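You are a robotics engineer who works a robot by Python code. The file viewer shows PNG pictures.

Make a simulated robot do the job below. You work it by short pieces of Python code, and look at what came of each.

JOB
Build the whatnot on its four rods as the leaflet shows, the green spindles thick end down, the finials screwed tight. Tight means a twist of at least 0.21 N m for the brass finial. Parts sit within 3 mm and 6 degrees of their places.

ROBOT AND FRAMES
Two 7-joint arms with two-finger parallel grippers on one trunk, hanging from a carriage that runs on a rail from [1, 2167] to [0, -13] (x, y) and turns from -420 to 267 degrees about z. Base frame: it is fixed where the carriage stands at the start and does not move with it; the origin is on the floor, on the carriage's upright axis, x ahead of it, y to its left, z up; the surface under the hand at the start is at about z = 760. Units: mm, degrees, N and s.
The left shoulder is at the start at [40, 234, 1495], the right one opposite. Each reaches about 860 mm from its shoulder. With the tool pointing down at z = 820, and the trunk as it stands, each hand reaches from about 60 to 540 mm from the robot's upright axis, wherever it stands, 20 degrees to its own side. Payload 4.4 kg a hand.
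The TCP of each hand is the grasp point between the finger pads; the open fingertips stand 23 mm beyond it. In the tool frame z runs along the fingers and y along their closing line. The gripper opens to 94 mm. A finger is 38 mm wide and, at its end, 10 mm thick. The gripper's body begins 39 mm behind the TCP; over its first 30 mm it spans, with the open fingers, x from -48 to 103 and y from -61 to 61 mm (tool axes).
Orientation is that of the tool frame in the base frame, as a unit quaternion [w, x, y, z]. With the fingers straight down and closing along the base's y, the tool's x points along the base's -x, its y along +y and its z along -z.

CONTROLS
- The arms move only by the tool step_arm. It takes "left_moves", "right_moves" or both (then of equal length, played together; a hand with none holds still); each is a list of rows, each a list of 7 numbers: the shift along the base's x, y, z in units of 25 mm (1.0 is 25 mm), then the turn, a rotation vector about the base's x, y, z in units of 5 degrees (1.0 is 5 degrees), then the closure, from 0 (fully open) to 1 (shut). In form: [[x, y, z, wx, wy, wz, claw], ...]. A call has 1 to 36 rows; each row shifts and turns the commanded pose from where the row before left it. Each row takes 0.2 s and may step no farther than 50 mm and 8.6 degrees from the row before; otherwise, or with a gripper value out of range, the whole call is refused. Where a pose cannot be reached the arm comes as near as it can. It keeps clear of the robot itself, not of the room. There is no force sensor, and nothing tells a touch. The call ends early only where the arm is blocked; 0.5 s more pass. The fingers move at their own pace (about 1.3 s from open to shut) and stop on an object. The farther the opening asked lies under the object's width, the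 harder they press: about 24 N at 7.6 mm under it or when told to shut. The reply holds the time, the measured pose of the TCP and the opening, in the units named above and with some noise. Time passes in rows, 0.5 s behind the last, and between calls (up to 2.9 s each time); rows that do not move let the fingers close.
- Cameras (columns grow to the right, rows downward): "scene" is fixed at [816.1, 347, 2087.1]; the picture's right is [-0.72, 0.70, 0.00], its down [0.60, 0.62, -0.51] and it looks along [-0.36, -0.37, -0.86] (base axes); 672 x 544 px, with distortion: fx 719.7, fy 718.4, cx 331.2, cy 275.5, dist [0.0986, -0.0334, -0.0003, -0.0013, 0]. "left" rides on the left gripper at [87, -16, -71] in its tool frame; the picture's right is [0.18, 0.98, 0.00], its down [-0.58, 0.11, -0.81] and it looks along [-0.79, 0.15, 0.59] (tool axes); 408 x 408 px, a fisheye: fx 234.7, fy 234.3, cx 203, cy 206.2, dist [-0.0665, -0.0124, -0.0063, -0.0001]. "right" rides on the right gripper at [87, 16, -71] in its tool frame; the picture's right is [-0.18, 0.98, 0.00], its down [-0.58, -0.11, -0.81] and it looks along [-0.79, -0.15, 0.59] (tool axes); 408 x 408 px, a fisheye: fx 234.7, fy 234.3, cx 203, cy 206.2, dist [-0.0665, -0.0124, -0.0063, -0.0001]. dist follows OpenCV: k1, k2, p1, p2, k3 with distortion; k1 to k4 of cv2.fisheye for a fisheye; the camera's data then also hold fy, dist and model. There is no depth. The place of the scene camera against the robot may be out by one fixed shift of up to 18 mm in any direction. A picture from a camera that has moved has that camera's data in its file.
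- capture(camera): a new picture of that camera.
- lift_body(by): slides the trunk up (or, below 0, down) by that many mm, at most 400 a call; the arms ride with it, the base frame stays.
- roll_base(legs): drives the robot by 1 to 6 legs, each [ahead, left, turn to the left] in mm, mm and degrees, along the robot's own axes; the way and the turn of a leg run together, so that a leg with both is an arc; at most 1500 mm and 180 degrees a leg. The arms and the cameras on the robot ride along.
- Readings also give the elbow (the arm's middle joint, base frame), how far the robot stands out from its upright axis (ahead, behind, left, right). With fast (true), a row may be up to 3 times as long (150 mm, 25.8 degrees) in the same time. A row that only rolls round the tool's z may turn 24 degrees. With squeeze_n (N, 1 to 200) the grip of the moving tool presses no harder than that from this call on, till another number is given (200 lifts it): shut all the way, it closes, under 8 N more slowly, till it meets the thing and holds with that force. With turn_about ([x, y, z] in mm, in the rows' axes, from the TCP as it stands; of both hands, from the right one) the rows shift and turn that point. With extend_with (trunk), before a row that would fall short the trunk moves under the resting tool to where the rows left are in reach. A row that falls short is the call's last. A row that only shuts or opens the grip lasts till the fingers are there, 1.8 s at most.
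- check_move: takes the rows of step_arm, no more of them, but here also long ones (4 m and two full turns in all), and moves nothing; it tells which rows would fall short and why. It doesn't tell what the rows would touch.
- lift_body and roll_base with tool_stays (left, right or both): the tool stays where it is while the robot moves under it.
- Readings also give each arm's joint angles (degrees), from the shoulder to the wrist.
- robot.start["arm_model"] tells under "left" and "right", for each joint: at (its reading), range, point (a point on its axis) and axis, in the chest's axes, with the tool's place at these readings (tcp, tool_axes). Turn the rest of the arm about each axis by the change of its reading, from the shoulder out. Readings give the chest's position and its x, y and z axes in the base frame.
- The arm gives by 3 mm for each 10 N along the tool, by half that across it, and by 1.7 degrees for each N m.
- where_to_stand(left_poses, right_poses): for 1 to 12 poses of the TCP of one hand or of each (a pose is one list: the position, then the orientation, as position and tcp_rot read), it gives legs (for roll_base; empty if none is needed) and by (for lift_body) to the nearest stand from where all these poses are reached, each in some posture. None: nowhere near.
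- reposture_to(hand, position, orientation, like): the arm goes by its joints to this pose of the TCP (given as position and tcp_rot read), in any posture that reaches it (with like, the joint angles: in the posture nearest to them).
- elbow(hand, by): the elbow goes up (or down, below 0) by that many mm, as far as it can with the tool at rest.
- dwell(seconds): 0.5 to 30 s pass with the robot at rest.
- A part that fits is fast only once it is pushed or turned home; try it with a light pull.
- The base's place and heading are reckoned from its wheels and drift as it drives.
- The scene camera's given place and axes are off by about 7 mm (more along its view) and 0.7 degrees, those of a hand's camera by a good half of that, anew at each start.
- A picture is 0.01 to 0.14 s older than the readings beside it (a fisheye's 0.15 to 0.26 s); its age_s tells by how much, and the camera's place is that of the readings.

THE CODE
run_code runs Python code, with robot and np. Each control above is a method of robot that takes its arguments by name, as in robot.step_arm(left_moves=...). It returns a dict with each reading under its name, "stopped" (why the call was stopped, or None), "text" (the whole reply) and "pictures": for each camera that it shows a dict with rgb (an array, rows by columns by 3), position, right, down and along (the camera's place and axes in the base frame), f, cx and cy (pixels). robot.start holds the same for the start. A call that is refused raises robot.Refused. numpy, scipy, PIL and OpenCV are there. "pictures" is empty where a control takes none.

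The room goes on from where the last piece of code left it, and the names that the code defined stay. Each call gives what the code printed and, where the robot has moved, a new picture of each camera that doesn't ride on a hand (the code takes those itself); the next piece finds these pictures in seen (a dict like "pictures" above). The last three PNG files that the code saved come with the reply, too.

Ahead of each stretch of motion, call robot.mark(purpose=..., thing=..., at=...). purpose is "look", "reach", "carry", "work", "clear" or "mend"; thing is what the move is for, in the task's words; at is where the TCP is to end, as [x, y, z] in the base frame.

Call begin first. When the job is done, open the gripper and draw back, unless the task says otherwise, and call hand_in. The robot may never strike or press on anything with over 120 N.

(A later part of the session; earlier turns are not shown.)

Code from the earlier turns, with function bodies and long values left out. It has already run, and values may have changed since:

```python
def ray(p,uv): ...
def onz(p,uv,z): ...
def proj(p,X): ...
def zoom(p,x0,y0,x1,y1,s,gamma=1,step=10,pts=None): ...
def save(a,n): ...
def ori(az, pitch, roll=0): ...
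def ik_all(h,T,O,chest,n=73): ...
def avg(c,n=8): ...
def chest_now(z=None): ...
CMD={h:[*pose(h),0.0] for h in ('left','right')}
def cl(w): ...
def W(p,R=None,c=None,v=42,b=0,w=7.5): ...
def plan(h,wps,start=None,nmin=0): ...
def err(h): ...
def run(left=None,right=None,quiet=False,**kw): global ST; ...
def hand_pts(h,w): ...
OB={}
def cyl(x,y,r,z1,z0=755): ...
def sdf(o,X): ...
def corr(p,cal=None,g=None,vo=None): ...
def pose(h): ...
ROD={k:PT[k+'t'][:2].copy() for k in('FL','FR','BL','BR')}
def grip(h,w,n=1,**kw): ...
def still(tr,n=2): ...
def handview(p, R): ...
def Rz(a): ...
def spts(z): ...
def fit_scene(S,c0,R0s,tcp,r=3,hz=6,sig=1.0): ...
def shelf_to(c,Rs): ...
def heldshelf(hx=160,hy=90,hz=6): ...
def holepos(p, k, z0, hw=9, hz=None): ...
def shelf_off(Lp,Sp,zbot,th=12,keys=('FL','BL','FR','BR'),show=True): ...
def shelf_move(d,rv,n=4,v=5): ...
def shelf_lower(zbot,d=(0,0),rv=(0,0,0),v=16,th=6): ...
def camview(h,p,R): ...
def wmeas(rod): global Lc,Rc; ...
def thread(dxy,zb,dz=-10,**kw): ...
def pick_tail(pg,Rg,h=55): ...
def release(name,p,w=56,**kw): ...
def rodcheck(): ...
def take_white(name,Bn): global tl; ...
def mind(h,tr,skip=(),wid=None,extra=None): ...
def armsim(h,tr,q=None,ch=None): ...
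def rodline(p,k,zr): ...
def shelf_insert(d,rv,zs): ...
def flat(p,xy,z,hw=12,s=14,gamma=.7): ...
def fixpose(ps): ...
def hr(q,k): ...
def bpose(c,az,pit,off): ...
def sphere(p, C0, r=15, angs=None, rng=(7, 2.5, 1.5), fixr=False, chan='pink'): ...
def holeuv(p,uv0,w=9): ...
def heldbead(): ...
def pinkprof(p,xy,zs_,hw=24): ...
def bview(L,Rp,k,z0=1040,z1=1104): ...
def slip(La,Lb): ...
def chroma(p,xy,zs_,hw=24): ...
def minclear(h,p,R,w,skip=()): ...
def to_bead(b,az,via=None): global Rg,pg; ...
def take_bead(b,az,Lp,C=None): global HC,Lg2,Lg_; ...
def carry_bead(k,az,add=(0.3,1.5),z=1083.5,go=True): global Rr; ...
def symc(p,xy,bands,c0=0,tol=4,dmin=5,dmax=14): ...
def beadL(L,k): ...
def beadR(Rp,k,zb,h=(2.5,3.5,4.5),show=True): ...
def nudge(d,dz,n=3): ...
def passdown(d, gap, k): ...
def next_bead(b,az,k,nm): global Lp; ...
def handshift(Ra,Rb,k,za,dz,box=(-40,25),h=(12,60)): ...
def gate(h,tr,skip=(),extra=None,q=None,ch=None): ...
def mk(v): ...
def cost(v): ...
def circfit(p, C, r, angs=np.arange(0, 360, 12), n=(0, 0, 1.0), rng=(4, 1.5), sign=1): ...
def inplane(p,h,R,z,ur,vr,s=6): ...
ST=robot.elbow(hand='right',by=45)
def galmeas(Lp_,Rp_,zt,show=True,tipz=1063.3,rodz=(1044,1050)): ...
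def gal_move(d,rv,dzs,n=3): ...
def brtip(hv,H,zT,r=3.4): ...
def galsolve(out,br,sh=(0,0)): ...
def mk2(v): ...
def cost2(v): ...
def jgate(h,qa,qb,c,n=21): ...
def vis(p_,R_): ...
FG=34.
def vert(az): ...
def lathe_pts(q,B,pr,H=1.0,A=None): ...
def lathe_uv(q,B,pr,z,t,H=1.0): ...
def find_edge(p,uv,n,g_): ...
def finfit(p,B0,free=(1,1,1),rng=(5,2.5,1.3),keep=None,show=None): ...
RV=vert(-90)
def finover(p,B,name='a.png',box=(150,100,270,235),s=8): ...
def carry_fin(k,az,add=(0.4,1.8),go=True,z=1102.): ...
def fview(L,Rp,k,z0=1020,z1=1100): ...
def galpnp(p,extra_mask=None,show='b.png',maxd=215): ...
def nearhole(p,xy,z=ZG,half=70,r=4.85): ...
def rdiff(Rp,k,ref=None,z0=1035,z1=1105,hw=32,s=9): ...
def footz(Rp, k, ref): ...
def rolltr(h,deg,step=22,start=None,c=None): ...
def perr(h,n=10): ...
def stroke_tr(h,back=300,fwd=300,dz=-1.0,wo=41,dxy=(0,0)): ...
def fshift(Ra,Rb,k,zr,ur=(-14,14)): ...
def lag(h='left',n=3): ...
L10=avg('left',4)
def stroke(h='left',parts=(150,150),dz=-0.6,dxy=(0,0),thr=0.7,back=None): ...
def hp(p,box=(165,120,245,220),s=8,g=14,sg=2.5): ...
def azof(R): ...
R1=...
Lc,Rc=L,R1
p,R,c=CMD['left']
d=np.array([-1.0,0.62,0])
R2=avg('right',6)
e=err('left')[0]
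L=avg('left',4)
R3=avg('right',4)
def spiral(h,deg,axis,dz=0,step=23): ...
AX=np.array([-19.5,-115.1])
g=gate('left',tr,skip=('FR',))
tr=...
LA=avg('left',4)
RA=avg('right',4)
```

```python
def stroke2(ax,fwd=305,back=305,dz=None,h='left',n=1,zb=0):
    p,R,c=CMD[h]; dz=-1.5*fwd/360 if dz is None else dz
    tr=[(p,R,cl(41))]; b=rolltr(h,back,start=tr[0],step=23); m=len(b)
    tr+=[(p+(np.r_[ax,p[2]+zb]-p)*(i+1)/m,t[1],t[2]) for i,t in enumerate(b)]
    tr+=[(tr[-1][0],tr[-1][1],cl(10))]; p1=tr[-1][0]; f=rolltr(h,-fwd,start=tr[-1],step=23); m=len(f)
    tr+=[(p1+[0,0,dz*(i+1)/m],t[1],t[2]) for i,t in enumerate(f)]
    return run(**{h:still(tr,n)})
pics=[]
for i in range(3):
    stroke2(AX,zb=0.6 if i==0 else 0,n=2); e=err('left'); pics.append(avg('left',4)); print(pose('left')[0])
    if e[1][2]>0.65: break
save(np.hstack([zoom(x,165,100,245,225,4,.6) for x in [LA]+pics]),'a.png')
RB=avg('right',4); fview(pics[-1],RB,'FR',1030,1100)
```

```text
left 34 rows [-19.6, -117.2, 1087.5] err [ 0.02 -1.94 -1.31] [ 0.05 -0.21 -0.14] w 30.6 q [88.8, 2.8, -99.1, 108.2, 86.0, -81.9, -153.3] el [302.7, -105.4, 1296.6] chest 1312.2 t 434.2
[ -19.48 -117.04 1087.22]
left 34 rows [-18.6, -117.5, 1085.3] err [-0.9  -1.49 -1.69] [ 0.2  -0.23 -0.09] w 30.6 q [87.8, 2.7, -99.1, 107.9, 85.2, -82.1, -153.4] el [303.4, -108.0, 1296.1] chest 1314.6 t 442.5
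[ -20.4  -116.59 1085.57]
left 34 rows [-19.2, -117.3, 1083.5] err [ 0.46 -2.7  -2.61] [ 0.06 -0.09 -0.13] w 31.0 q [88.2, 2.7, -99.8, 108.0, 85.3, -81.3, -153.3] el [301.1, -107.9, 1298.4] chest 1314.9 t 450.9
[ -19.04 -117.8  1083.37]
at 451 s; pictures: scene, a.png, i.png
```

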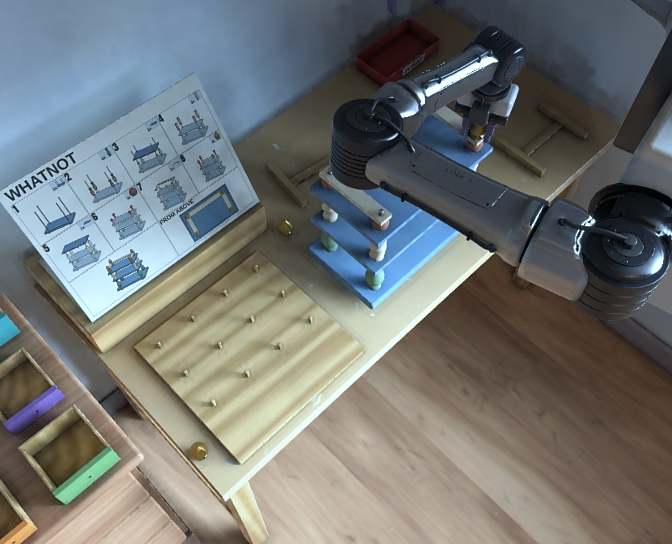

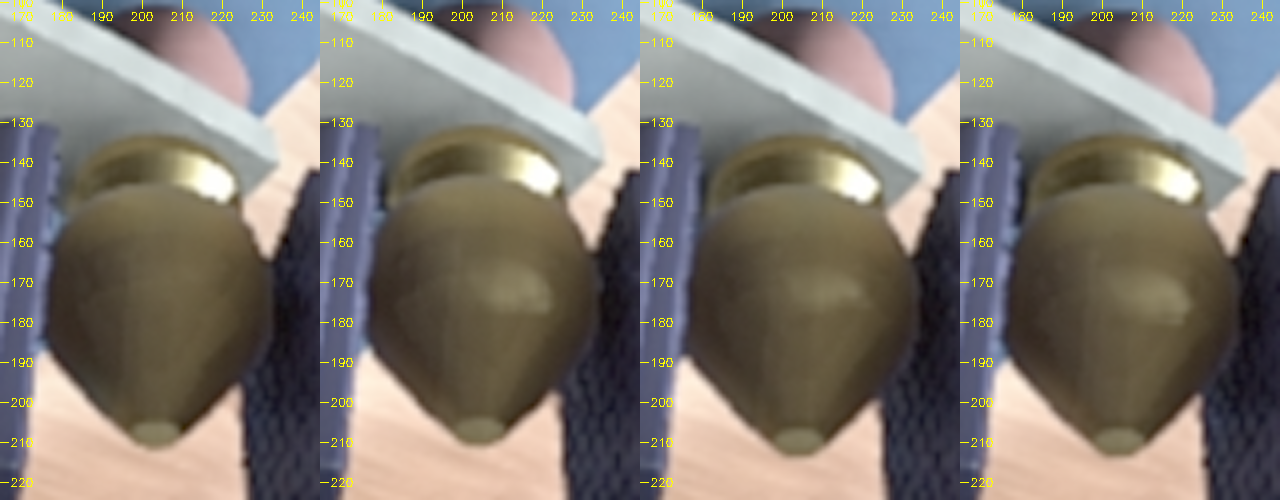

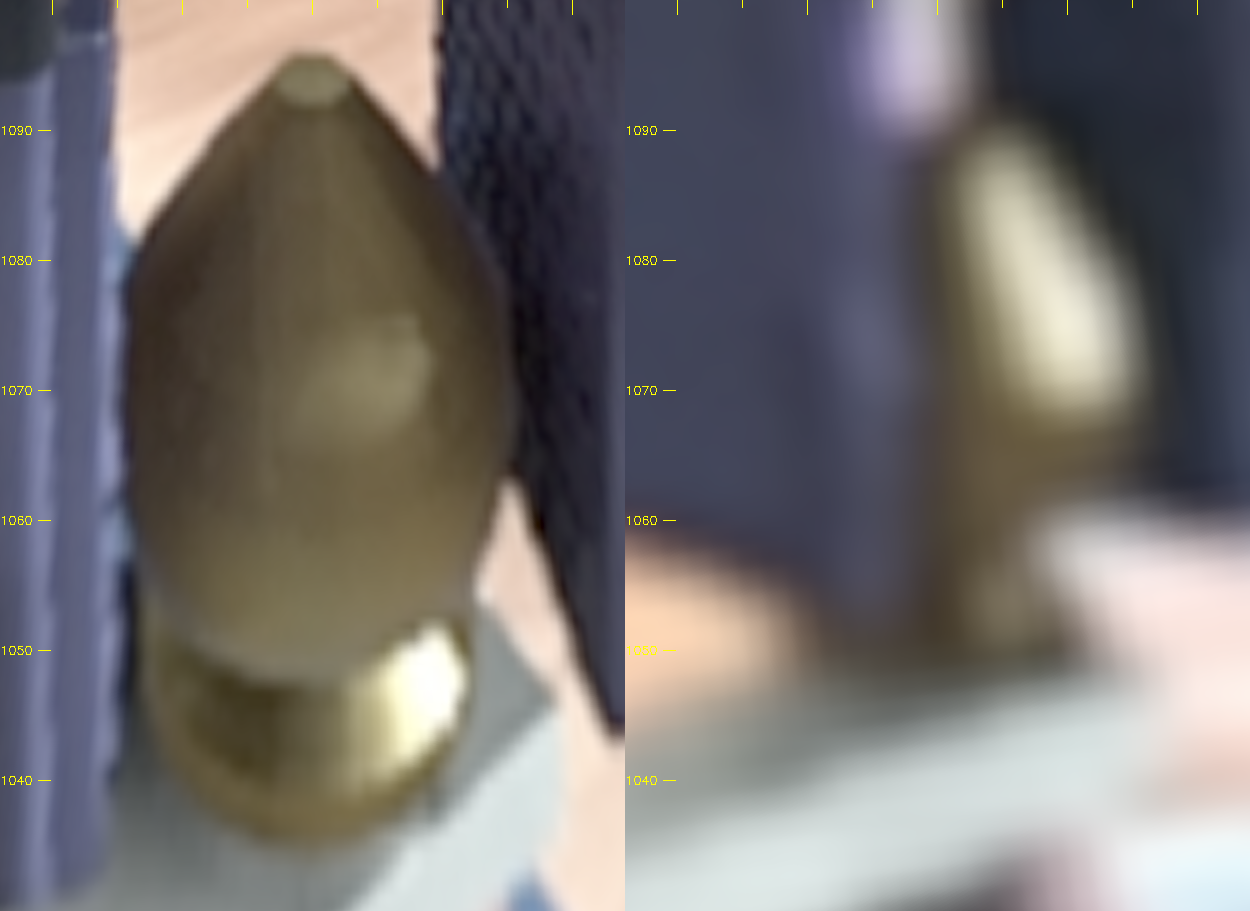

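```python
def regrip(ax,back,h='left',zb=0):
    p,R,c=CMD[h]; tr=[(p,R,cl(41))]; b=rolltr(h,back,start=tr[0],step=23); m=len(b)
    tr+=[(p+(np.r_[ax,p[2]+zb]-p)*(i+1)/m,t[1],t[2]) for i,t in enumerate(b)]
    tr+=[(tr[-1][0],tr[-1][1],cl(10))]; run(**{h:tr},quiet=True); e=err(h); print('gripped',e,ST[h+'_gripper_width'],ST[h+'_joint angles'][6]); return e[1][2]
def turn(a,dz=0,h='left',n=2):
    p,R,c=CMD[h]; f=rolltr(h,-a,step=23); m=len(f)
    run(**{h:still([(p+[0,0,dz*(i+1)/m],t[1],t[2]) for i,t in enumerate(f)],n)},quiet=True); e=err(h); print('turned',a,e,ST[h+'_gripper_width'],ST[h+'_joint angles'][6]); return e[1][2],ST[h+'_gripper_width']
b0=regrip(AX,305,zb=0.3)
hits=0
for a in (125,67,52,37):
    l,w=turn(a,dz=-0.3 if a>100 else 0)
    hits+= l-b0>0.2
    if hits>=2 and l-b0>0.42: break
LB=avg('left',4); RB=avg('right',4); fview(LB,RB,'FR',1030,1100)
```

```text
gripped (array([ 0.77, -4.46, -2.75]), array([ 0.13, -0.  ,  0.56])) 31.2 149.9
turned 125 (array([-1.95, -2.47, -2.76]), array([-0.05,  0.22,  0.18])) 31.2 26.2
turned 67 (array([-2.44, -2.26, -4.73]), array([ 0.1 ,  0.14, -0.02])) 31.2 -40.5
turned 52 (array([ 0.38, -3.89, -2.73]), array([ 0.37, -0.1 ,  0.65])) 30.7 -91.9
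turned 37 (array([-0.93, -4.37, -3.12]), array([0.19, 0.11, 0.69])) 31.2 -128.7
at 461 s; pictures: scene, i.png
```

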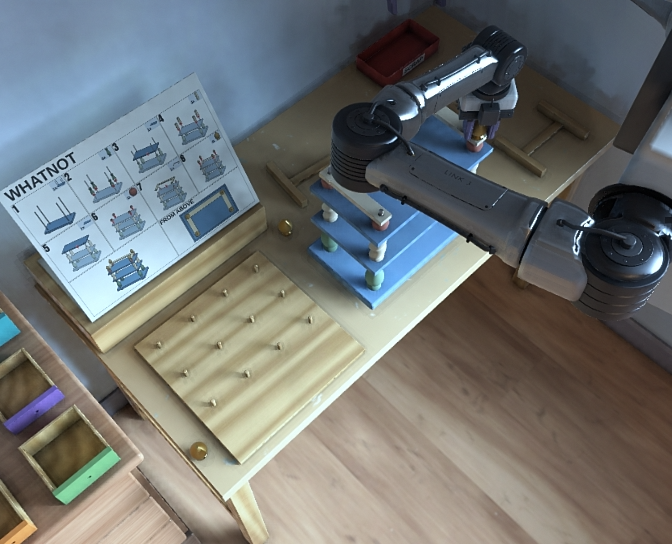

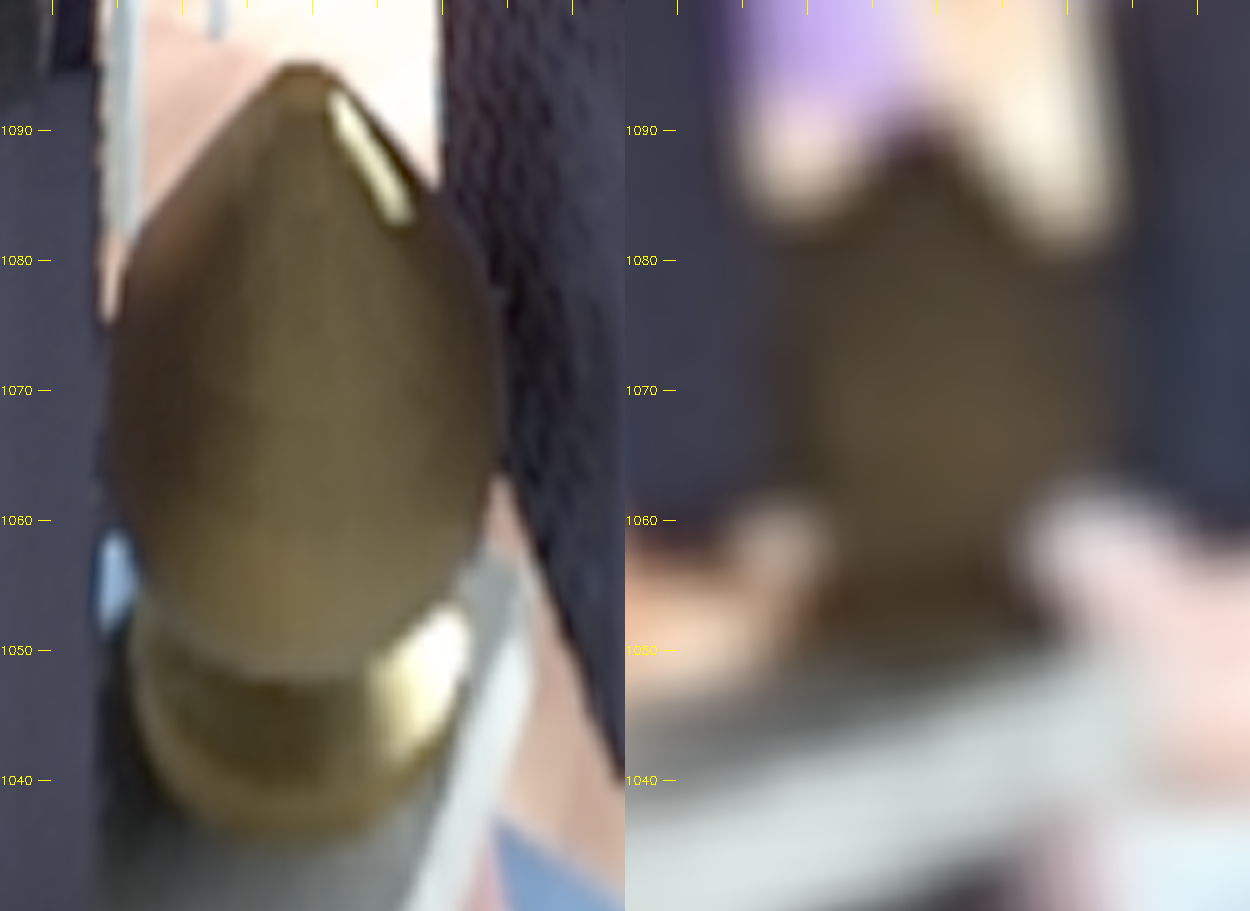

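```python
turn(15); l1,w=turn(13)
robot.mark(purpose='clear',thing='brass finial on the front right rod',at=list(CMD['left'][0]+[0,0,42]))
grip('left',50); l2=err('left')[1][2]; print('twist held',(l1-l2)/1.7)
LB=avg('left',4); RB=avg('right',4); fview(LB,RB,'FR',1030,1100)
OB['finFR']=cyl(*ROD['FR'],16,1095,1052)
print(ST['text'])
```

```text
turned 15 (array([-2.44, -3.66, -3.52]), array([0.09, 0.12, 0.93])) 31.1 -143.4
turned 13 (array([-0.28, -1.95, -1.81]), array([0.17, 0.26, 0.3 ])) 31.7 -156.9
left 1 rows [-20.7, -118.3, 1083.0] err [-1.18 -3.94 -3.24] [0.   0.12 0.39] w 50.3 q [89.4, 2.6, -100.0, 108.1, 86.2, -80.7, -156.8] el [299.4, -106.2, 1300.8] chest 1309.3 t 464.1
twist held -0.05326400826560989
time_s: 464.1
left_position: [-20.7, -118.3, 1083.0]
left_tcp_rot: [0.001, -0.168, 0.986, -0.001]
left_gripper_width: 50.3
left_joint angles: [89.4, 2.6, -100.0, 108.1, 86.2, -80.7, -156.8]
left_elbow: [299.4, -106.2, 1300.8]
right_position: [-162.7, -413.2, 1111.2]
right_tcp_rot: [0.211, -0.471, 0.849, 0.115]
right_gripper_width: 90.1
right_joint angles: [76.7, 36.1, -71.6, 57.7, 100.9, -104.6, -112.6]
right_elbow: [-350.0, -184.9, 1245.7]
left joints allow a turn about the tool's z of: [10.0, -330.0]
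trunk travel left (down, up): [-448.0, 322.0]
robot x, y, heading: [3.6, 251.9, -77.9]
stands out: [730.0, 94.0, 298.0, 505.0]
chest position: [0.2, 253.3, 1309.3]
chest axes: [[0.2094, -0.9778, 0.0], [0.9778, 0.2094, 0.0], [0.0, 0.0, 1.0]]
at 464 s; pictures: scene, i.png
```

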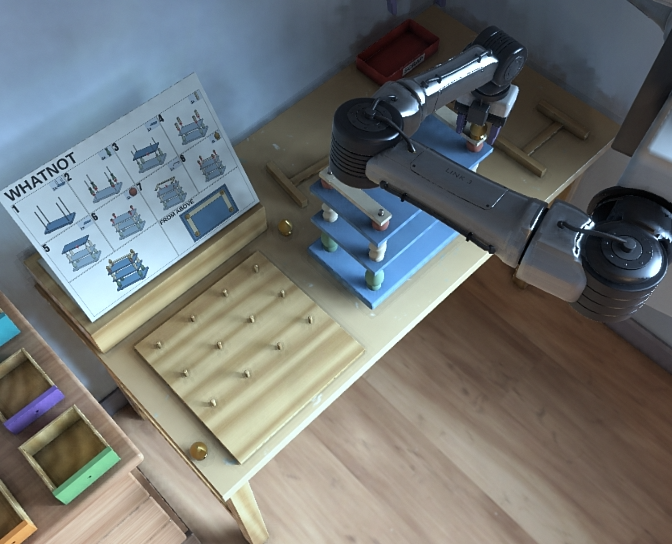

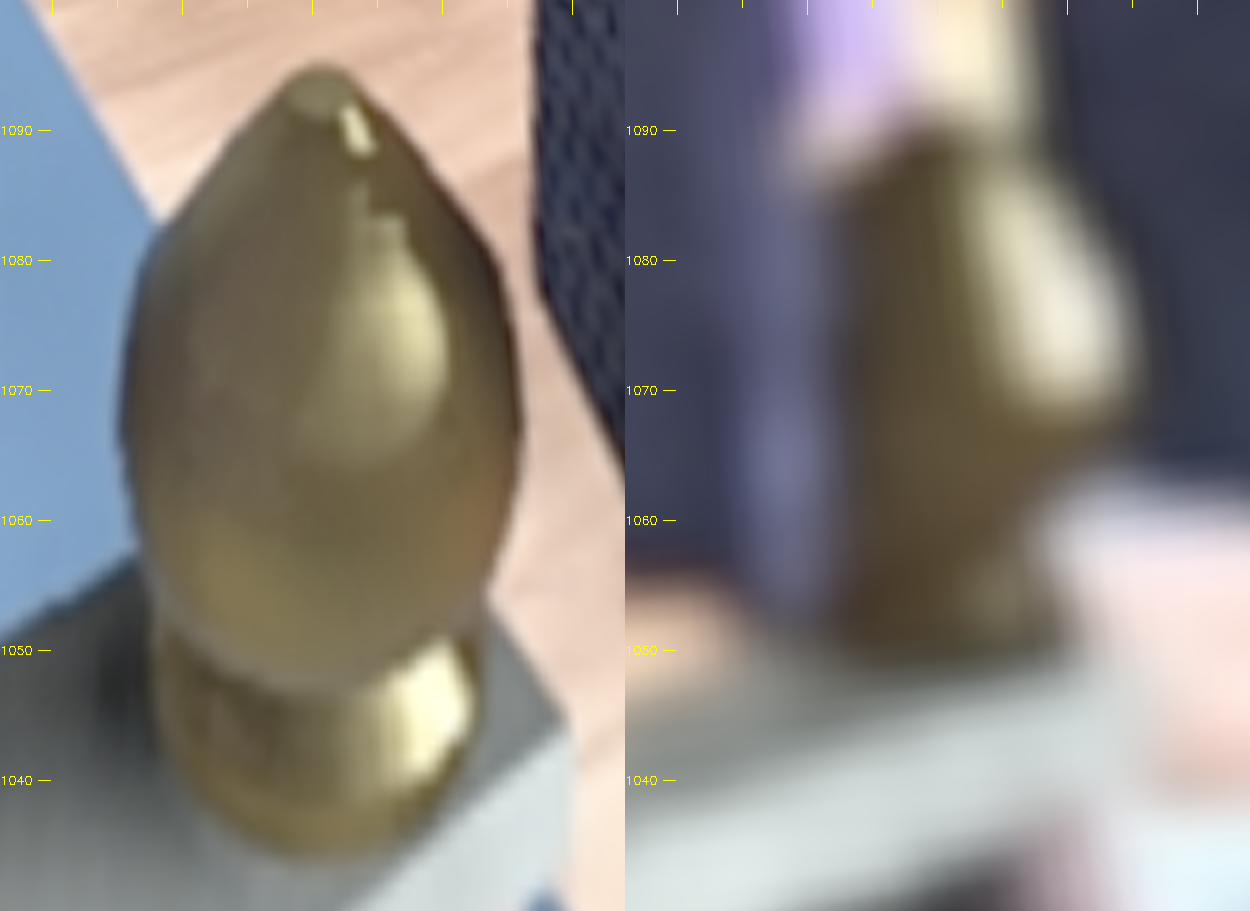

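```python
for k in ['f1','f4','base','shelf1','shelf2','galL','galB','board','stand','leaf0','leaf5','bat1','bat2','cross','table']: print(k,np.round(np.array(OB[k][1:],float),0) if OB[k][0] in 'cb' else OB[k])
```

```text
f1 [ 265. -365.   16.  755.  804.]
f4 [ 716. -108.   16.  755.  804.]
base [[ -58. -288.  700.]
 [ 282.  -78.  802.]]
shelf1 [[ -51. -274.  900.]
 [ 271.  -92.  913.]]
shelf2 [[ -51. -274. 1002.]
 [ 271.  -92. 1015.]]
galL [[ 225. -263. 1042.]
 [ 255. -103. 1053.]]
galB [[ -36. -263. 1042.]
 [ 256. -233. 1053.]]
board [[ 342. -368.  700.]
 [ 680.  -38.  771.]]
stand [[ 283. -620.  700.]
 [ 720. -396.  848.]]
leaf0 [[ 283. -620.  700.]
 [ 700. -415.  890.]]
leaf5 [[ 283. -620.  700.]
 [ 700. -540. 1110.]]
bat1 [[-273. -201.  700.]
 [-255.  -59.  784.]]
bat2 [[-434. -199.  700.]
 [-416.  -58.  784.]]
cross [[-416. -140.  700.]
 [-273. -118.  770.]]
table [[-520. -640.  700.]
 [ 735.  -12.  760.]]
at 464 s; pictures: none, as the robot has not moved
```

```python
def handmin(h,p,R,w,skip=()):
    m=(1e9,)
    for k,Pn in HPc.setdefault((h,w),hand_pts(h,w)).items():
        X=Pn[::2]@R.T+p
        for n,o in OB.items():
            if n in skip or (n=='table' and k=='fing'): continue
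            d=sdf(o,X).min()
            if d<m[0]: m=(round(float(d)),n,k)
    return m
HPc={}
def armbest(h,p,R,ch,mmin=6,near=None):
    o=ik_all(h,p,R,ch)
    if o is None: return None
    Q,E,m=o; ok=m>mmin
    if near is not None: ok&=(np.abs(Q[:,:6]-np.array(near)[:6]).max(1)<110)
    if not ok.any(): return None
    Wp=p-162*R[:,2]; s=1 if h=='left' else -1; S=ch[1]@np.array([40,s*234.3,0])+ch[0]; best=None
    t=np.linspace(0,1,12)[None,:,None]; Ee=E[ok][:,None,:]
    Xf=(Ee+t*(Wp-Ee)).reshape(-1,3); Xu=(Ee+t*(S-Ee)).reshape(-1,3); n=ok.sum(); d=np.full(n,1e9)
    for nm,ob in OB.items():
        d=np.minimum(d,np.minimum(sdf(ob,Xf).reshape(n,-1).min(1)-42,np.minimum(sdf(ob,Xu).reshape(n,-1).min(1)-55,sdf(ob,E[ok])-70)))
    i=d.argmax(); return round(d[i]),Q[ok][i].round(),E[ok][i].round(),round(m[ok][i])
C1=np.array([268.5,-363.5,780.]); qn=[60,60,-100,80,77,-50,0]
res=[]
for pitch in (80,70,60,50,40,30):
    for az in range(-220,-79,15):
        for roll in (0,180):
            R=ori(az,pitch,roll); p=C1-12*R[:,2]; hm=handmin('left',p,R,48,skip=('f1',))
            if hm[0]<10: continue
            for cz in (1160,1200,1240,1280):
                a=armbest('left',p,R,chest_now(cz))
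                if a and a[0]>10: res.append((pitch,az,roll,cz,hm,a))
for r_ in res[:60]: print(r_)
print(len(res))
```

```text
0
at 464 s; pictures: none, as the robot has not moved
```

```python
for pitch in (90,70,55,40,30):
    for az in (-200,-170,-155,-140,-125,-110):
        for roll in (0,180):
            R=ori(az,pitch,roll); p=C1-12*R[:,2]; hm=handmin('left',p,R,48,skip=('f1',))
            aa=[armbest('left',p,R,chest_now(cz),mmin=3) for cz in (1100,1170,1240,1300)]
            print(pitch,az,roll,hm,[a[0] if a else None for a in aa])
```

```text
90 -200 0 (-5, 'stand', 'box') [9, 0, -25, None]
90 -200 180 (1, 'stand', 'cam') [9, 0, -25, None]
90 -170 0 (-12, 'stand', 'rail') [9, 0, -25, None]
90 -170 180 (-12, 'stand', 'rail') [9, 0, -25, None]
90 -155 0 (-10, 'stand', 'rail') [9, 0, -25, None]
90 -155 180 (-10, 'stand', 'rail') [9, 0, -25, None]
90 -140 0 (-12, 'stand', 'rail') [9, 0, -25, None]
90 -140 180 (-12, 'stand', 'rail') [9, 0, -25, None]
90 -125 0 (-12, 'stand', 'rail') [9, 0, -25, None]
90 -125 180 (-12, 'stand', 'rail') [9, 0, -25, None]
90 -110 0 (-3, 'stand', 'rail') [9, 0, -25, None]
90 -110 180 (-3, 'stand', 'rail') [9, 0, -25, None]
70 -200 0 (-13, 'leaf0', 'palm') [15, 15, None, None]
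70 -200 180 (-13, 'leaf0', 'palm') [15, 15, None, None]
70 -170 0 (-14, 'stand', 'rail') [40, 40, 24, None]
70 -170 180 (-14, 'stand', 'rail') [40, 40, 24, None]
70 -155 0 (-11, 'stand', 'rail') [41, 38, 29, None]
70 -155 180 (-11, 'stand', 'rail') [41, 38, 29, None]
70 -140 0 (-6, 'stand', 'rail') [32, 30, 26, 10]
70 -140 180 (-6, 'stand', 'rail') [32, 30, 26, 10]
70 -125 0 (-2, 'stand', 'fing') [18, 18, 18, 7]
70 -125 180 (-1, 'stand', 'fing') [18, 18, 18, 7]
70 -110 0 (0, 'shelf1', 'wrist') [7, 7, 7, 0]
70 -110 180 (-2, 'shelf1', 'wrist') [7, 7, 7, 0]
55 -200 0 (-24, 'stand', 'palm') [-5, None, None, None]
55 -200 180 (-24, 'stand', 'palm') [-5, None, None, None]
55 -170 0 (-14, 'stand', 'rail') [34, 34, 30, None]
55 -170 180 (-14, 'stand', 'rail') [34, 34, 30, None]
55 -155 0 (-7, 'stand', 'rail') [57, 57, 55, None]
55 -155 180 (-7, 'stand', 'rail') [57, 57, 55, None]
55 -140 0 (0, 'stand', 'fing') [37, 37, 37, 37]
55 -140 180 (0, 'stand', 'fing') [37, 37, 37, 37]
55 -125 0 (-2, 'stand', 'fing') [14, 14, 14, 14]
55 -125 180 (-1, 'stand', 'fing') [14, 14, 14, 14]
55 -110 0 (-5, 'wBL', 'wrist') [-9, -9, -9, -9]
55 -110 180 (-5, 'base', 'cam') [-9, -9, -9, -9]
40 -200 0 (-34, 'stand', 'palm') [None, None, None, None]
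40 -200 180 (-34, 'stand', 'palm') [None, None, None, None]
40 -170 0 (-12, 'stand', 'rail') [29, 29, None, None]
40 -170 180 (-29, 'board', 'cam') [29, 29, None, None]
40 -155 0 (-1, 'stand', 'fing') [57, 57, 57, None]
40 -155 180 (-29, 'board', 'cam') [57, 57, 57, None]
40 -140 0 (0, 'stand', 'fing') [58, 58, 58, 58]
40 -140 180 (-29, 'board', 'cam') [58, 58, 58, 58]
40 -125 0 (-1, 'stand', 'fing') [32, 32, 32, 32]
40 -125 180 (-18, 'table', 'cam') [32, 32, 32, 32]
40 -110 0 (-5, 'base', 'box') [2, 2, 2, 2]
40 -110 180 (-18, 'table', 'cam') [2, 2, 2, 2]
30 -200 0 (-45, 'leaf0', 'wrist') [None, None, None, None]
30 -200 180 (-45, 'leaf0', 'wrist') [None, None, None, None]
30 -170 0 (-11, 'stand', 'rail') [20, 20, None, None]
30 -170 180 (-35, 'board', 'cam') [20, 20, None, None]
30 -155 0 (-3, 'board', 'box') [44, 44, 44, None]
30 -155 180 (-35, 'board', 'cam') [44, 44, 44, None]
30 -140 0 (-1, 'base', 'rail') [40, 40, 40, 40]
30 -140 180 (-34, 'board', 'cam') [40, 40, 40, 40]
30 -125 0 (-7, 'base', 'palm') [42, 42, 42, 42]
30 -125 180 (-30, 'table', 'cam') [42, 42, 42, 42]
30 -110 0 (-7, 'base', 'palm') [17, 17, 17, 17]
30 -110 180 (-30, 'table', 'cam') [17, 17, 17, 17]
at 464 s; pictures: none, as the robot has not moved
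```

```python
S=avg('scene',8); Rr_=avg('right',8)
def edgepts(lo,hi,n=20):
    lo=np.array(lo,float);hi=np.array(hi,float); o=[]
    for k in range(3):
        for a in (0,1):
            for b in (0,1):
                P=np.tile(lo,(n,1)); P[:,k]=np.linspace(lo[k],hi[k],n); i,j=[x for x in range(3) if x!=k]; P[:,i]=(lo,hi)[a][i]; P[:,j]=(lo,hi)[b][j]; o.append(P)
    return np.vstack(o)
E_=np.vstack([edgepts((283,-480,760),(400,-396,848)),edgepts((-58,-288,760),(282,-78,802),40)])
save(zoom(S,200,150,350,290,8,.7,pts=np.vstack([proj(corr(S),E_),proj(corr(S),np.array([C1,C1+[0,0,22.6],C1-[0,0,20]]))])),'a.png')
save(zoom(Rr_,0,50,140,200,8,.6,pts=np.vstack([proj(corr(Rr_),E_),proj(corr(Rr_),np.array([C1,C1+[0,0,22.6],C1-[0,0,20]]))])),'b.png')
save(zoom(L10,0,40,130,190,8,.6,pts=np.vstack([proj(corr(L10),E_),proj(corr(L10),np.array([C1,C1+[0,0,22.6],C1-[0,0,20]]))])),'c.png')
```

```text
at 464 s; pictures: a.png, b.png, c.png
```

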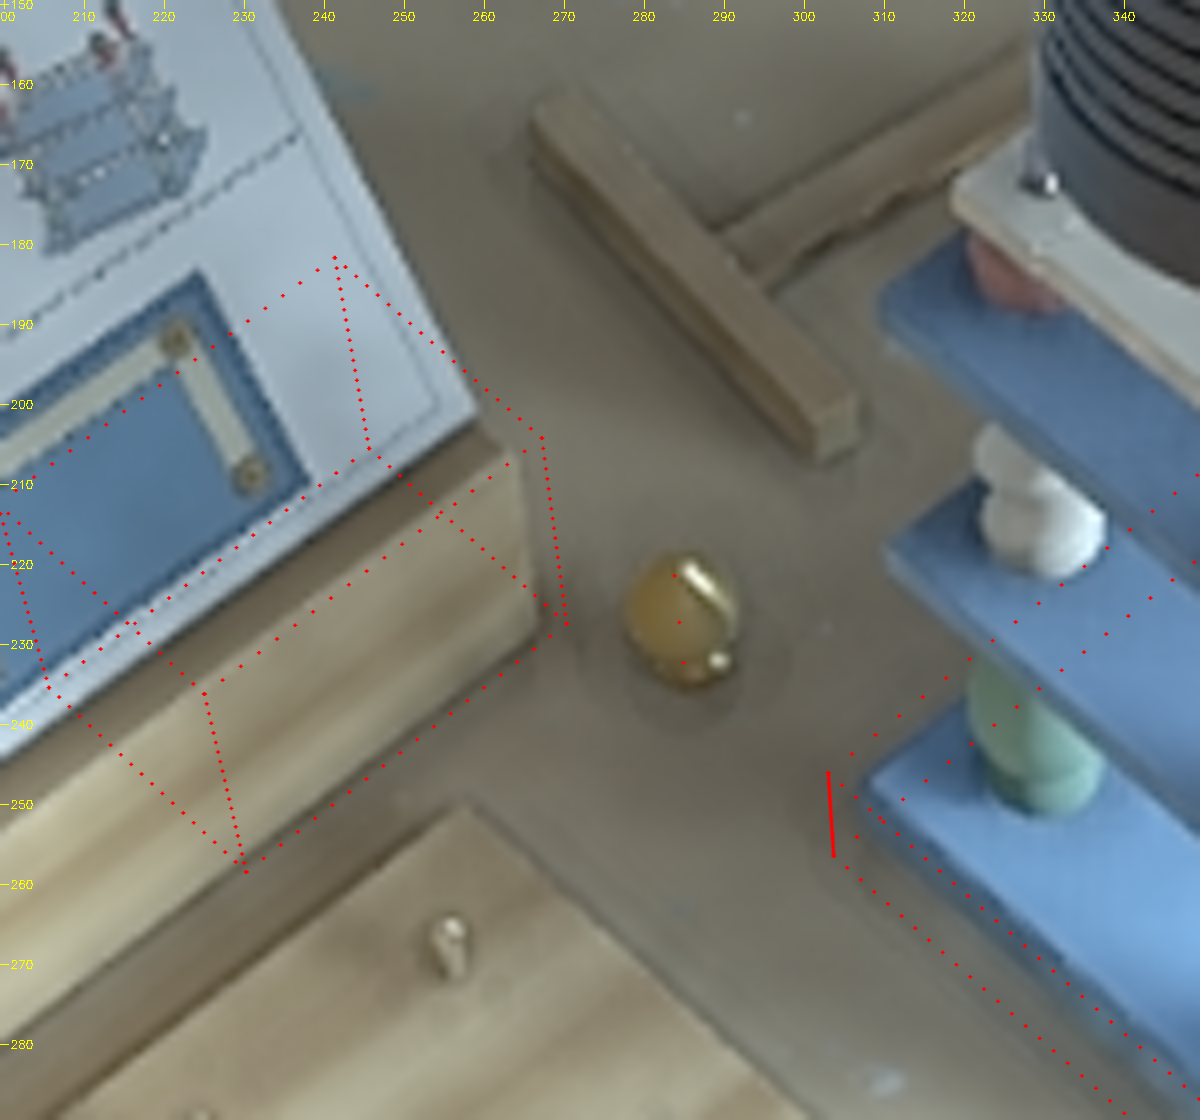

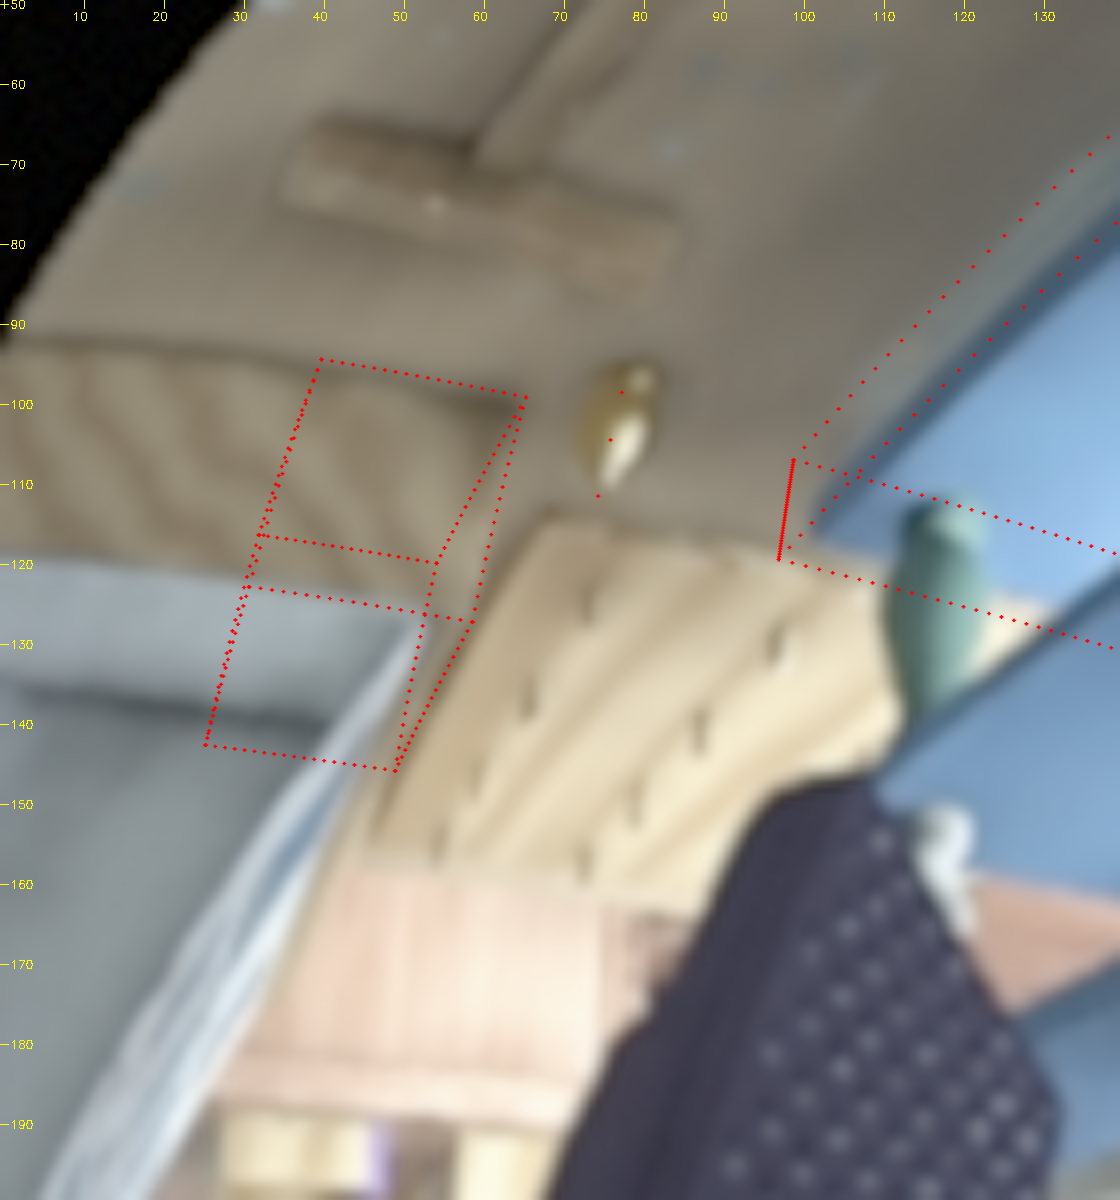

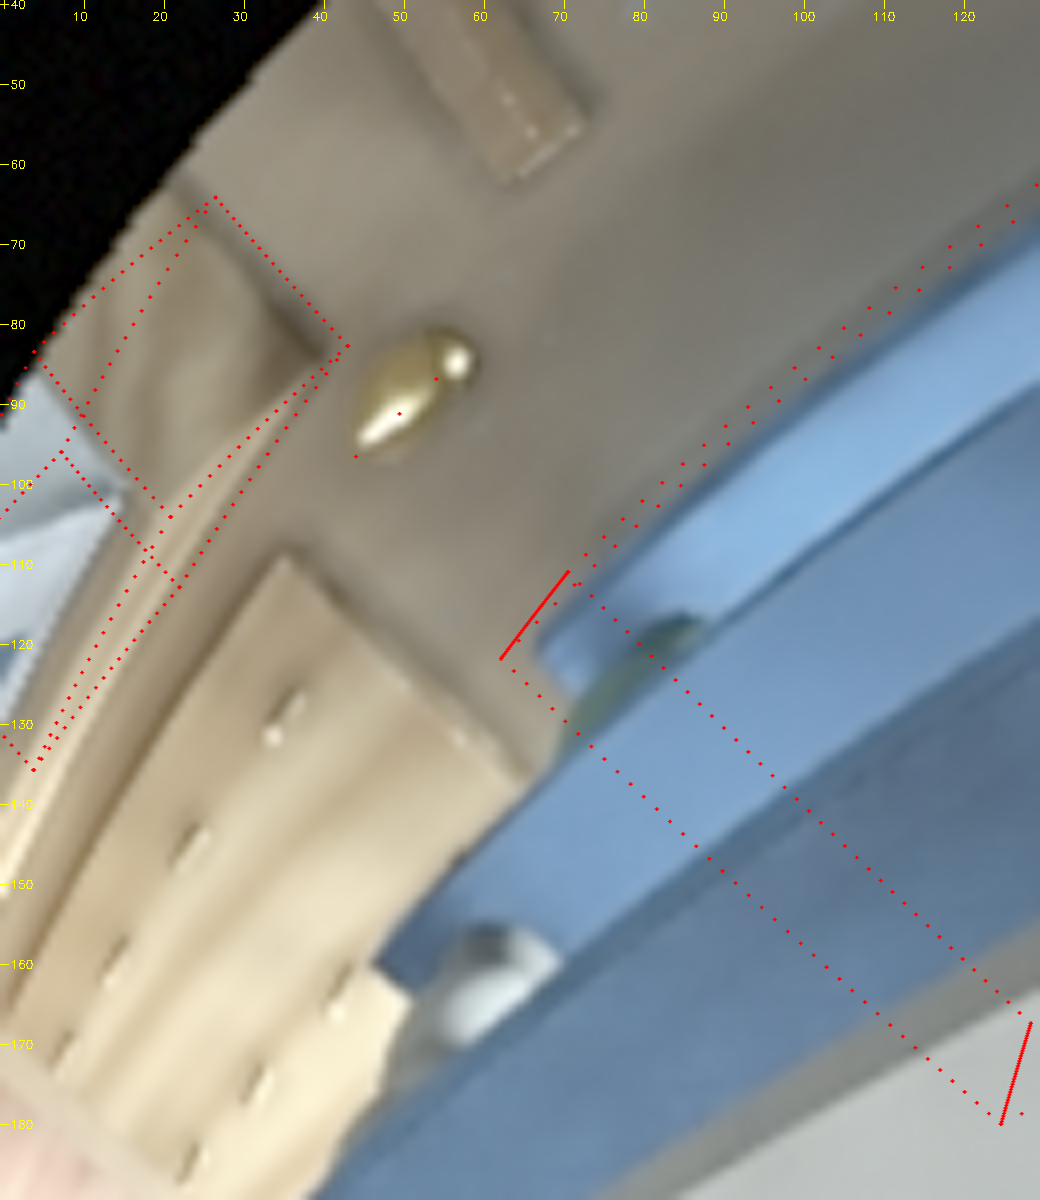

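```python
def tri(obs):
    A=np.zeros((3,3));b=np.zeros(3)
    for p,uv in obs:
        q=corr(p); v=np.ravel(ray(q,np.array(uv,float))); v/=np.linalg.norm(v); M=np.eye(3)-np.outer(v,v); A+=M; b+=M@q['position']
    X=np.linalg.solve(A,b); return X.round(1),[np.round(proj(corr(p),X[None])[0]-uv,1).tolist() for p,uv in obs]
print('stand bottom',tri([(S,(266.5,228)),(Rr_,(63,100)),(L10,(40,84.5))]),[onz(corr(p),np.array(u,float),760).round(1) for p,u in [(S,(266.5,228)),(Rr_,(63,100)),(L10,(40,84.5))]])
print('stand top',tri([(S,(263.8,206)),(L10,(19.5,103.5))]))
print('leaf corner',tri([(S,(259.3,201)),(Rr_,(52,127)),(L10,(15,101))]))
print('f1',tri([(S,(284.8,225.3)),(Rr_,(76.5,102.8)),(L10,(49.7,89.3))]),[onz(corr(p),np.array(u,float),780).round(1) for p,u in [(S,(284.8,225.3)),(Rr_,(76.5,102.8)),(L10,(49.7,89.3))]])
print('base corner',tri([(S,(307.5,247)),(Rr_,(101,118)),(L10,(66.5,121.5))]))
print('shelf1 corner',onz(corr(S),np.array([310.,219.5]),912),'shelf2',onz(corr(S),np.array([309.3,187.]),1014))
print('board corner',tri([(S,(257.5,250)),(L10,(35.5,109))]))
print('rest end',onz(corr(S),np.array([302,201.]),783),onz(corr(S),np.array([306.5,198.]),783),onz(corr(S),np.array([266,163.5]),783))
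```

```text
stand bottom (array([ 290.7, -400.5,  760.2]), [[-0.1, 0.2], [-0.0, 0.5], [0.3, -0.6]]) [array([ 290.1, -400.9,  760. ]), array([ 288.8, -401.2,  760. ]), array([ 292.5, -400. ,  760. ])]
stand top (array([ 289.4, -400.8,  843.6]), [[-0.1, -0.1], [0.1, 0.0]])
leaf corner (array([ 289.1, -414.6,  847.6]), [[-0.0, -0.1], [-0.3, 0.2], [0.4, -0.1]])
f1 (array([ 263.7, -365.8,  779.5]), [[0.5, 0.3], [-0.8, 0.4], [0.4, -0.2]]) [array([ 264.3, -366.9,  780. ]), array([ 260.4, -364.7,  780. ]), array([ 264.5, -366.3,  780. ])]
base corner (array([ 275.1, -280.2,  799.4]), [[0.4, 0.1], [-0.5, 0.1], [0.2, 0.1]])
shelf1 corner [ 274.12 -270.35  912.  ] shelf2 [ 270.76 -271.74 1014.  ]
board corner (array([ 346.2, -365.7,  768.8]), [[0.3, 0.2], [-0.2, -0.0]])
rest end [ 193.19 -386.98  783.  ] [ 180.21 -385.98  783.  ] [ 179.63 -523.43  783.  ]
at 464 s; pictures: none, as the robot has not moved
```

```python
print([np.array(OB[k][1:]).tolist() for k in OB if k.startswith('leaf')])
OB['stand']=('b',np.array([289,-620,700.]),np.array([720,-400,845.]))
for i in range(6):
    o=OB['leaf%d'%i]; lo=np.array(o[1],float); lo[0]=288; OB['leaf%d'%i]=('b',lo,np.array(o[2],float))
OB['base']=('b',np.array([-58,-282,700.]),np.array([277,-82,801.]))
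OB['board']=('b',np.array([344,-367,700.]),np.array([680,-38,770.]))
OB['grest']=('b',np.array([178,-525,700.]),np.array([195,-385,784.]))
C1=np.array([264.,-366,780.]); OB['f1']=cyl(264,-366,16,803)
res=[]
for pitch in (85,80,75,70,65,60,55,50,45,40,35):
    best=[]
    for az in range(-160,-85,4):
        for roll in (0,180):
            for dep in (8,14):
                R=ori(az,pitch,roll); p=C1-dep*R[:,2]; hm=handmin('left',p,R,42,skip=('f1',))
                if hm[0]<3: continue
                aa=[(armbest('left',p,R,chest_now(cz),mmin=5),cz) for cz in (1170,1240)]
                aa=[(a[0],cz) for a,cz in aa if a]
                if aa: best.append((min(hm[0],max(aa)[0]-8),az,roll,dep,hm,aa))
    best.sort(key=lambda x:-x[0]); print(pitch,best[:2])
```

```text
[[[283, -620, 700], [700, -415, 890]], [[283, -620, 700], [700, -440, 934]], [[283, -620, 700], [700, -465, 978]], [[283, -620, 700], [700, -490, 1022]], [[283, -620, 700], [700, -515, 1066]], [[283, -620, 700], [700, -540, 1110]]]
85 [(-6, -108, 0, 8, (4, 'stand', 'palm'), [(2, 1170), (-16, 1240)]), (-6, -108, 180, 8, (4, 'stand', 'palm'), [(2, 1170), (-16, 1240)])]
80 [(2, -116, 0, 8, (3, 'stand', 'rail'), [(10, 1170), (-3, 1240)]), (2, -116, 180, 8, (3, 'stand', 'rail'), [(10, 1170), (-3, 1240)])]
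75 [(5, -120, 0, 14, (5, 'stand', 'fing'), [(14, 1170), (6, 1240)]), (5, -120, 180, 14, (5, 'stand', 'fing'), [(14, 1170), (6, 1240)])]
70 [(6, -124, 180, 14, (6, 'stand', 'fing'), [(17, 1170), (15, 1240)]), (5, -124, 180, 8, (5, 'stand', 'fing'), [(15, 1170), (14, 1240)])]
65 [(6, -128, 0, 8, (6, 'stand', 'fing'), [(14, 1170), (14, 1240)]), (6, -128, 0, 14, (6, 'stand', 'fing'), [(16, 1170), (16, 1240)])]
60 [(7, -132, 0, 14, (7, 'stand', 'fing'), [(19, 1170), (19, 1240)]), (7, -132, 180, 14, (7, 'stand', 'fing'), [(19, 1170), (19, 1240)])]
55 [(8, -132, 0, 14, (8, 'stand', 'fing'), [(22, 1170), (22, 1240)]), (8, -132, 180, 14, (8, 'stand', 'fing'), [(22, 1170), (22, 1240)])]
50 [(9, -132, 0, 14, (9, 'stand', 'fing'), [(27, 1170), (27, 1240)]), (8, -136, 0, 14, (8, 'stand', 'fing'), [(34, 1170), (34, 1240)])]
45 [(10, -132, 0, 14, (10, 'stand', 'fing'), [(34, 1170), (34, 1240)]), (10, -128, 0, 14, (10, 'stand', 'fing'), [(28, 1170), (28, 1240)])]
40 [(9, -140, 0, 14, (9, 'base', 'rail'), [(55, 1170), (55, 1240)]), (8, -144, 0, 14, (8, 'stand', 'fing'), [(61, 1170), (61, 1240)])]
35 [(7, -148, 0, 8, (7, 'board', 'box'), [(54, 1170), (54, 1240)]), (7, -148, 0, 14, (7, 'board', 'box'), [(58, 1170), (58, 1240)])]
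at 464 s; pictures: none, as the robot has not moved
```

```python
def fine(tr):
    return tr
def planroll(h,pts,azs,start,v=42):
    pass
p0,R0v,c0=CMD['left']; a0=azof(R0v); print(p0,a0)
def reach_f1(az=-135,pitch=45,ox=10,dep=13,dzc=-55,back=45):
    Rg=ori(az,pitch,0); pg=C1-dep*Rg[:,2]+ox*Rg[:,0]; pre=pg-back*Rg[:,2]+[0,0,8]
    t0=[(p0,R0v,cl(44))][:0]+plan('left',[W(p0+[0,0,44],v=22)],start=(p0,R0v,c0))
    # level flight with the wrist unwinding
    via=np.array([425,-190,1125.]); a1=az+180+360-25-a0
    n=15; vel=np.ones(n); vel[0]=vel[-1]=.5; u=np.cumsum(vel)/vel.sum(); ps=t0[-1][0]
    t1=[(ps+(via-ps)*x+[0,0,14*np.sin(np.pi*x**.7)],vert(a0+min(a1,300)*x),cl(44)) for x in u]
    s=(t1[-1][0]+[0,0,dzc],t1[-1][1],cl(44))
    t2=plan('left',[W(pre-95*Rg[:,2]+[12,0,10],Rg,b=50),W(pre,v=28)],start=s)
    t3=plan('left',[W(pg,v=12)],start=t2[-1])
    return t0,t1,t2,t3,Rg,pg
ch1=chest_now(ST['chest position'][2]-55)
for az in (-132,-136,-140):
    t0,t1,t2,t3,Rg,pg=reach_f1(az)
    g1=gate('left',t0+t1,skip=('finFR','FR')); g2=gate('left',t2,q=g1['q'],ch=ch1,skip=('f1',)); g3=gate('left',t3,q=g2['q'],ch=ch1,skip=('f1','table'))
    print(az,g1,g2,g3,sep='\n  ')
```

```text
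[ -19.5  -115.1  1085.99] 19.0
-132
  {'n': 19, 'hand': (17, 'galR', 'fing'), 'arm': (118, 'finFR', 'fore'), 'mg': [73, 26, 44, 26, 72, 31, 15], 'short': False, 'q': [97.1, 56.2, -103.2, 101.9, 92.4, -82.0, 82.0], 'el': [574.0, 98.0, 1331.0]}
  {'n': 18, 'hand': (8, 'shelf1', 'palm'), 'arm': (58, 'shelf1', 'fore'), 'mg': [74, 56, 44, 43, 60, 35, 19], 'short': False, 'q': [63.9, 32.9, -96.7, 68.6, 103.5, -21.1, 144.2], 'el': [473.0, 11.0, 1105.0]}
  {'n': 6, 'hand': (5, 'stand', 'fing'), 'arm': (29, 'shelf1', 'fore'), 'mg': [107, 47, 51, 53, 55, 91, 29], 'short': False, 'q': [58.3, 24.4, -90.4, 54.8, 108.9, -23.5, 132.3], 'el': [424.0, -5.0, 1068.0]}
-136
  {'n': 19, 'hand': (17, 'galR', 'fing'), 'arm': (118, 'finFR', 'fore'), 'mg': [73, 26, 44, 26, 72, 31, 15], 'short': False, 'q': [97.1, 56.2, -103.2, 101.9, 92.4, -82.0, 82.0], 'el': [574.0, 98.0, 1331.0]}
  {'n': 18, 'hand': (12, 'shelf1', 'rail'), 'arm': (65, 'shelf1', 'fore'), 'mg': [74, 55, 44, 43, 53, 34, 32], 'short': False, 'q': [62.9, 32.3, -94.3, 65.9, 110.9, -24.9, 132.6], 'el': [469.0, 10.0, 1101.0]}
  {'n': 6, 'hand': (6, 'stand', 'fing'), 'arm': (36, 'shelf1', 'fore'), 'mg': [108, 47, 53, 50, 49, 88, 40], 'short': False, 'q': [58.1, 23.6, -89.1, 52.3, 114.8, -27.2, 122.8], 'el': [420.0, -7.0, 1067.0]}
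-140
  {'n': 19, 'hand': (17, 'galR', 'fing'), 'arm': (118, 'finFR', 'fore'), 'mg': [73, 26, 44, 26, 72, 31, 15], 'short': False, 'q': [97.1, 56.2, -103.2, 101.9, 92.4, -82.0, 82.0], 'el': [574.0, 98.0, 1331.0]}
  {'n': 17, 'hand': (15, 'stand', 'fing'), 'arm': (71, 'shelf1', 'fore'), 'mg': [74, 54, 44, 43, 48, 35, 42], 'short': False, 'q': [62.4, 31.5, -92.5, 63.0, 116.4, -29.1, 123.3], 'el': [465.0, 8.0, 1097.0]}
  {'n': 6, 'hand': (6, 'stand', 'fing'), 'arm': (42, 'shelf1', 'fore'), 'mg': [108, 46, 55, 47, 45, 84, 49], 'short': False, 'q': [58.1, 22.7, -88.2, 49.5, 119.4, -31.2, 114.7], 'el': [414.0, -10.0, 1066.0]}
at 464 s; pictures: none, as the robot has not moved
```

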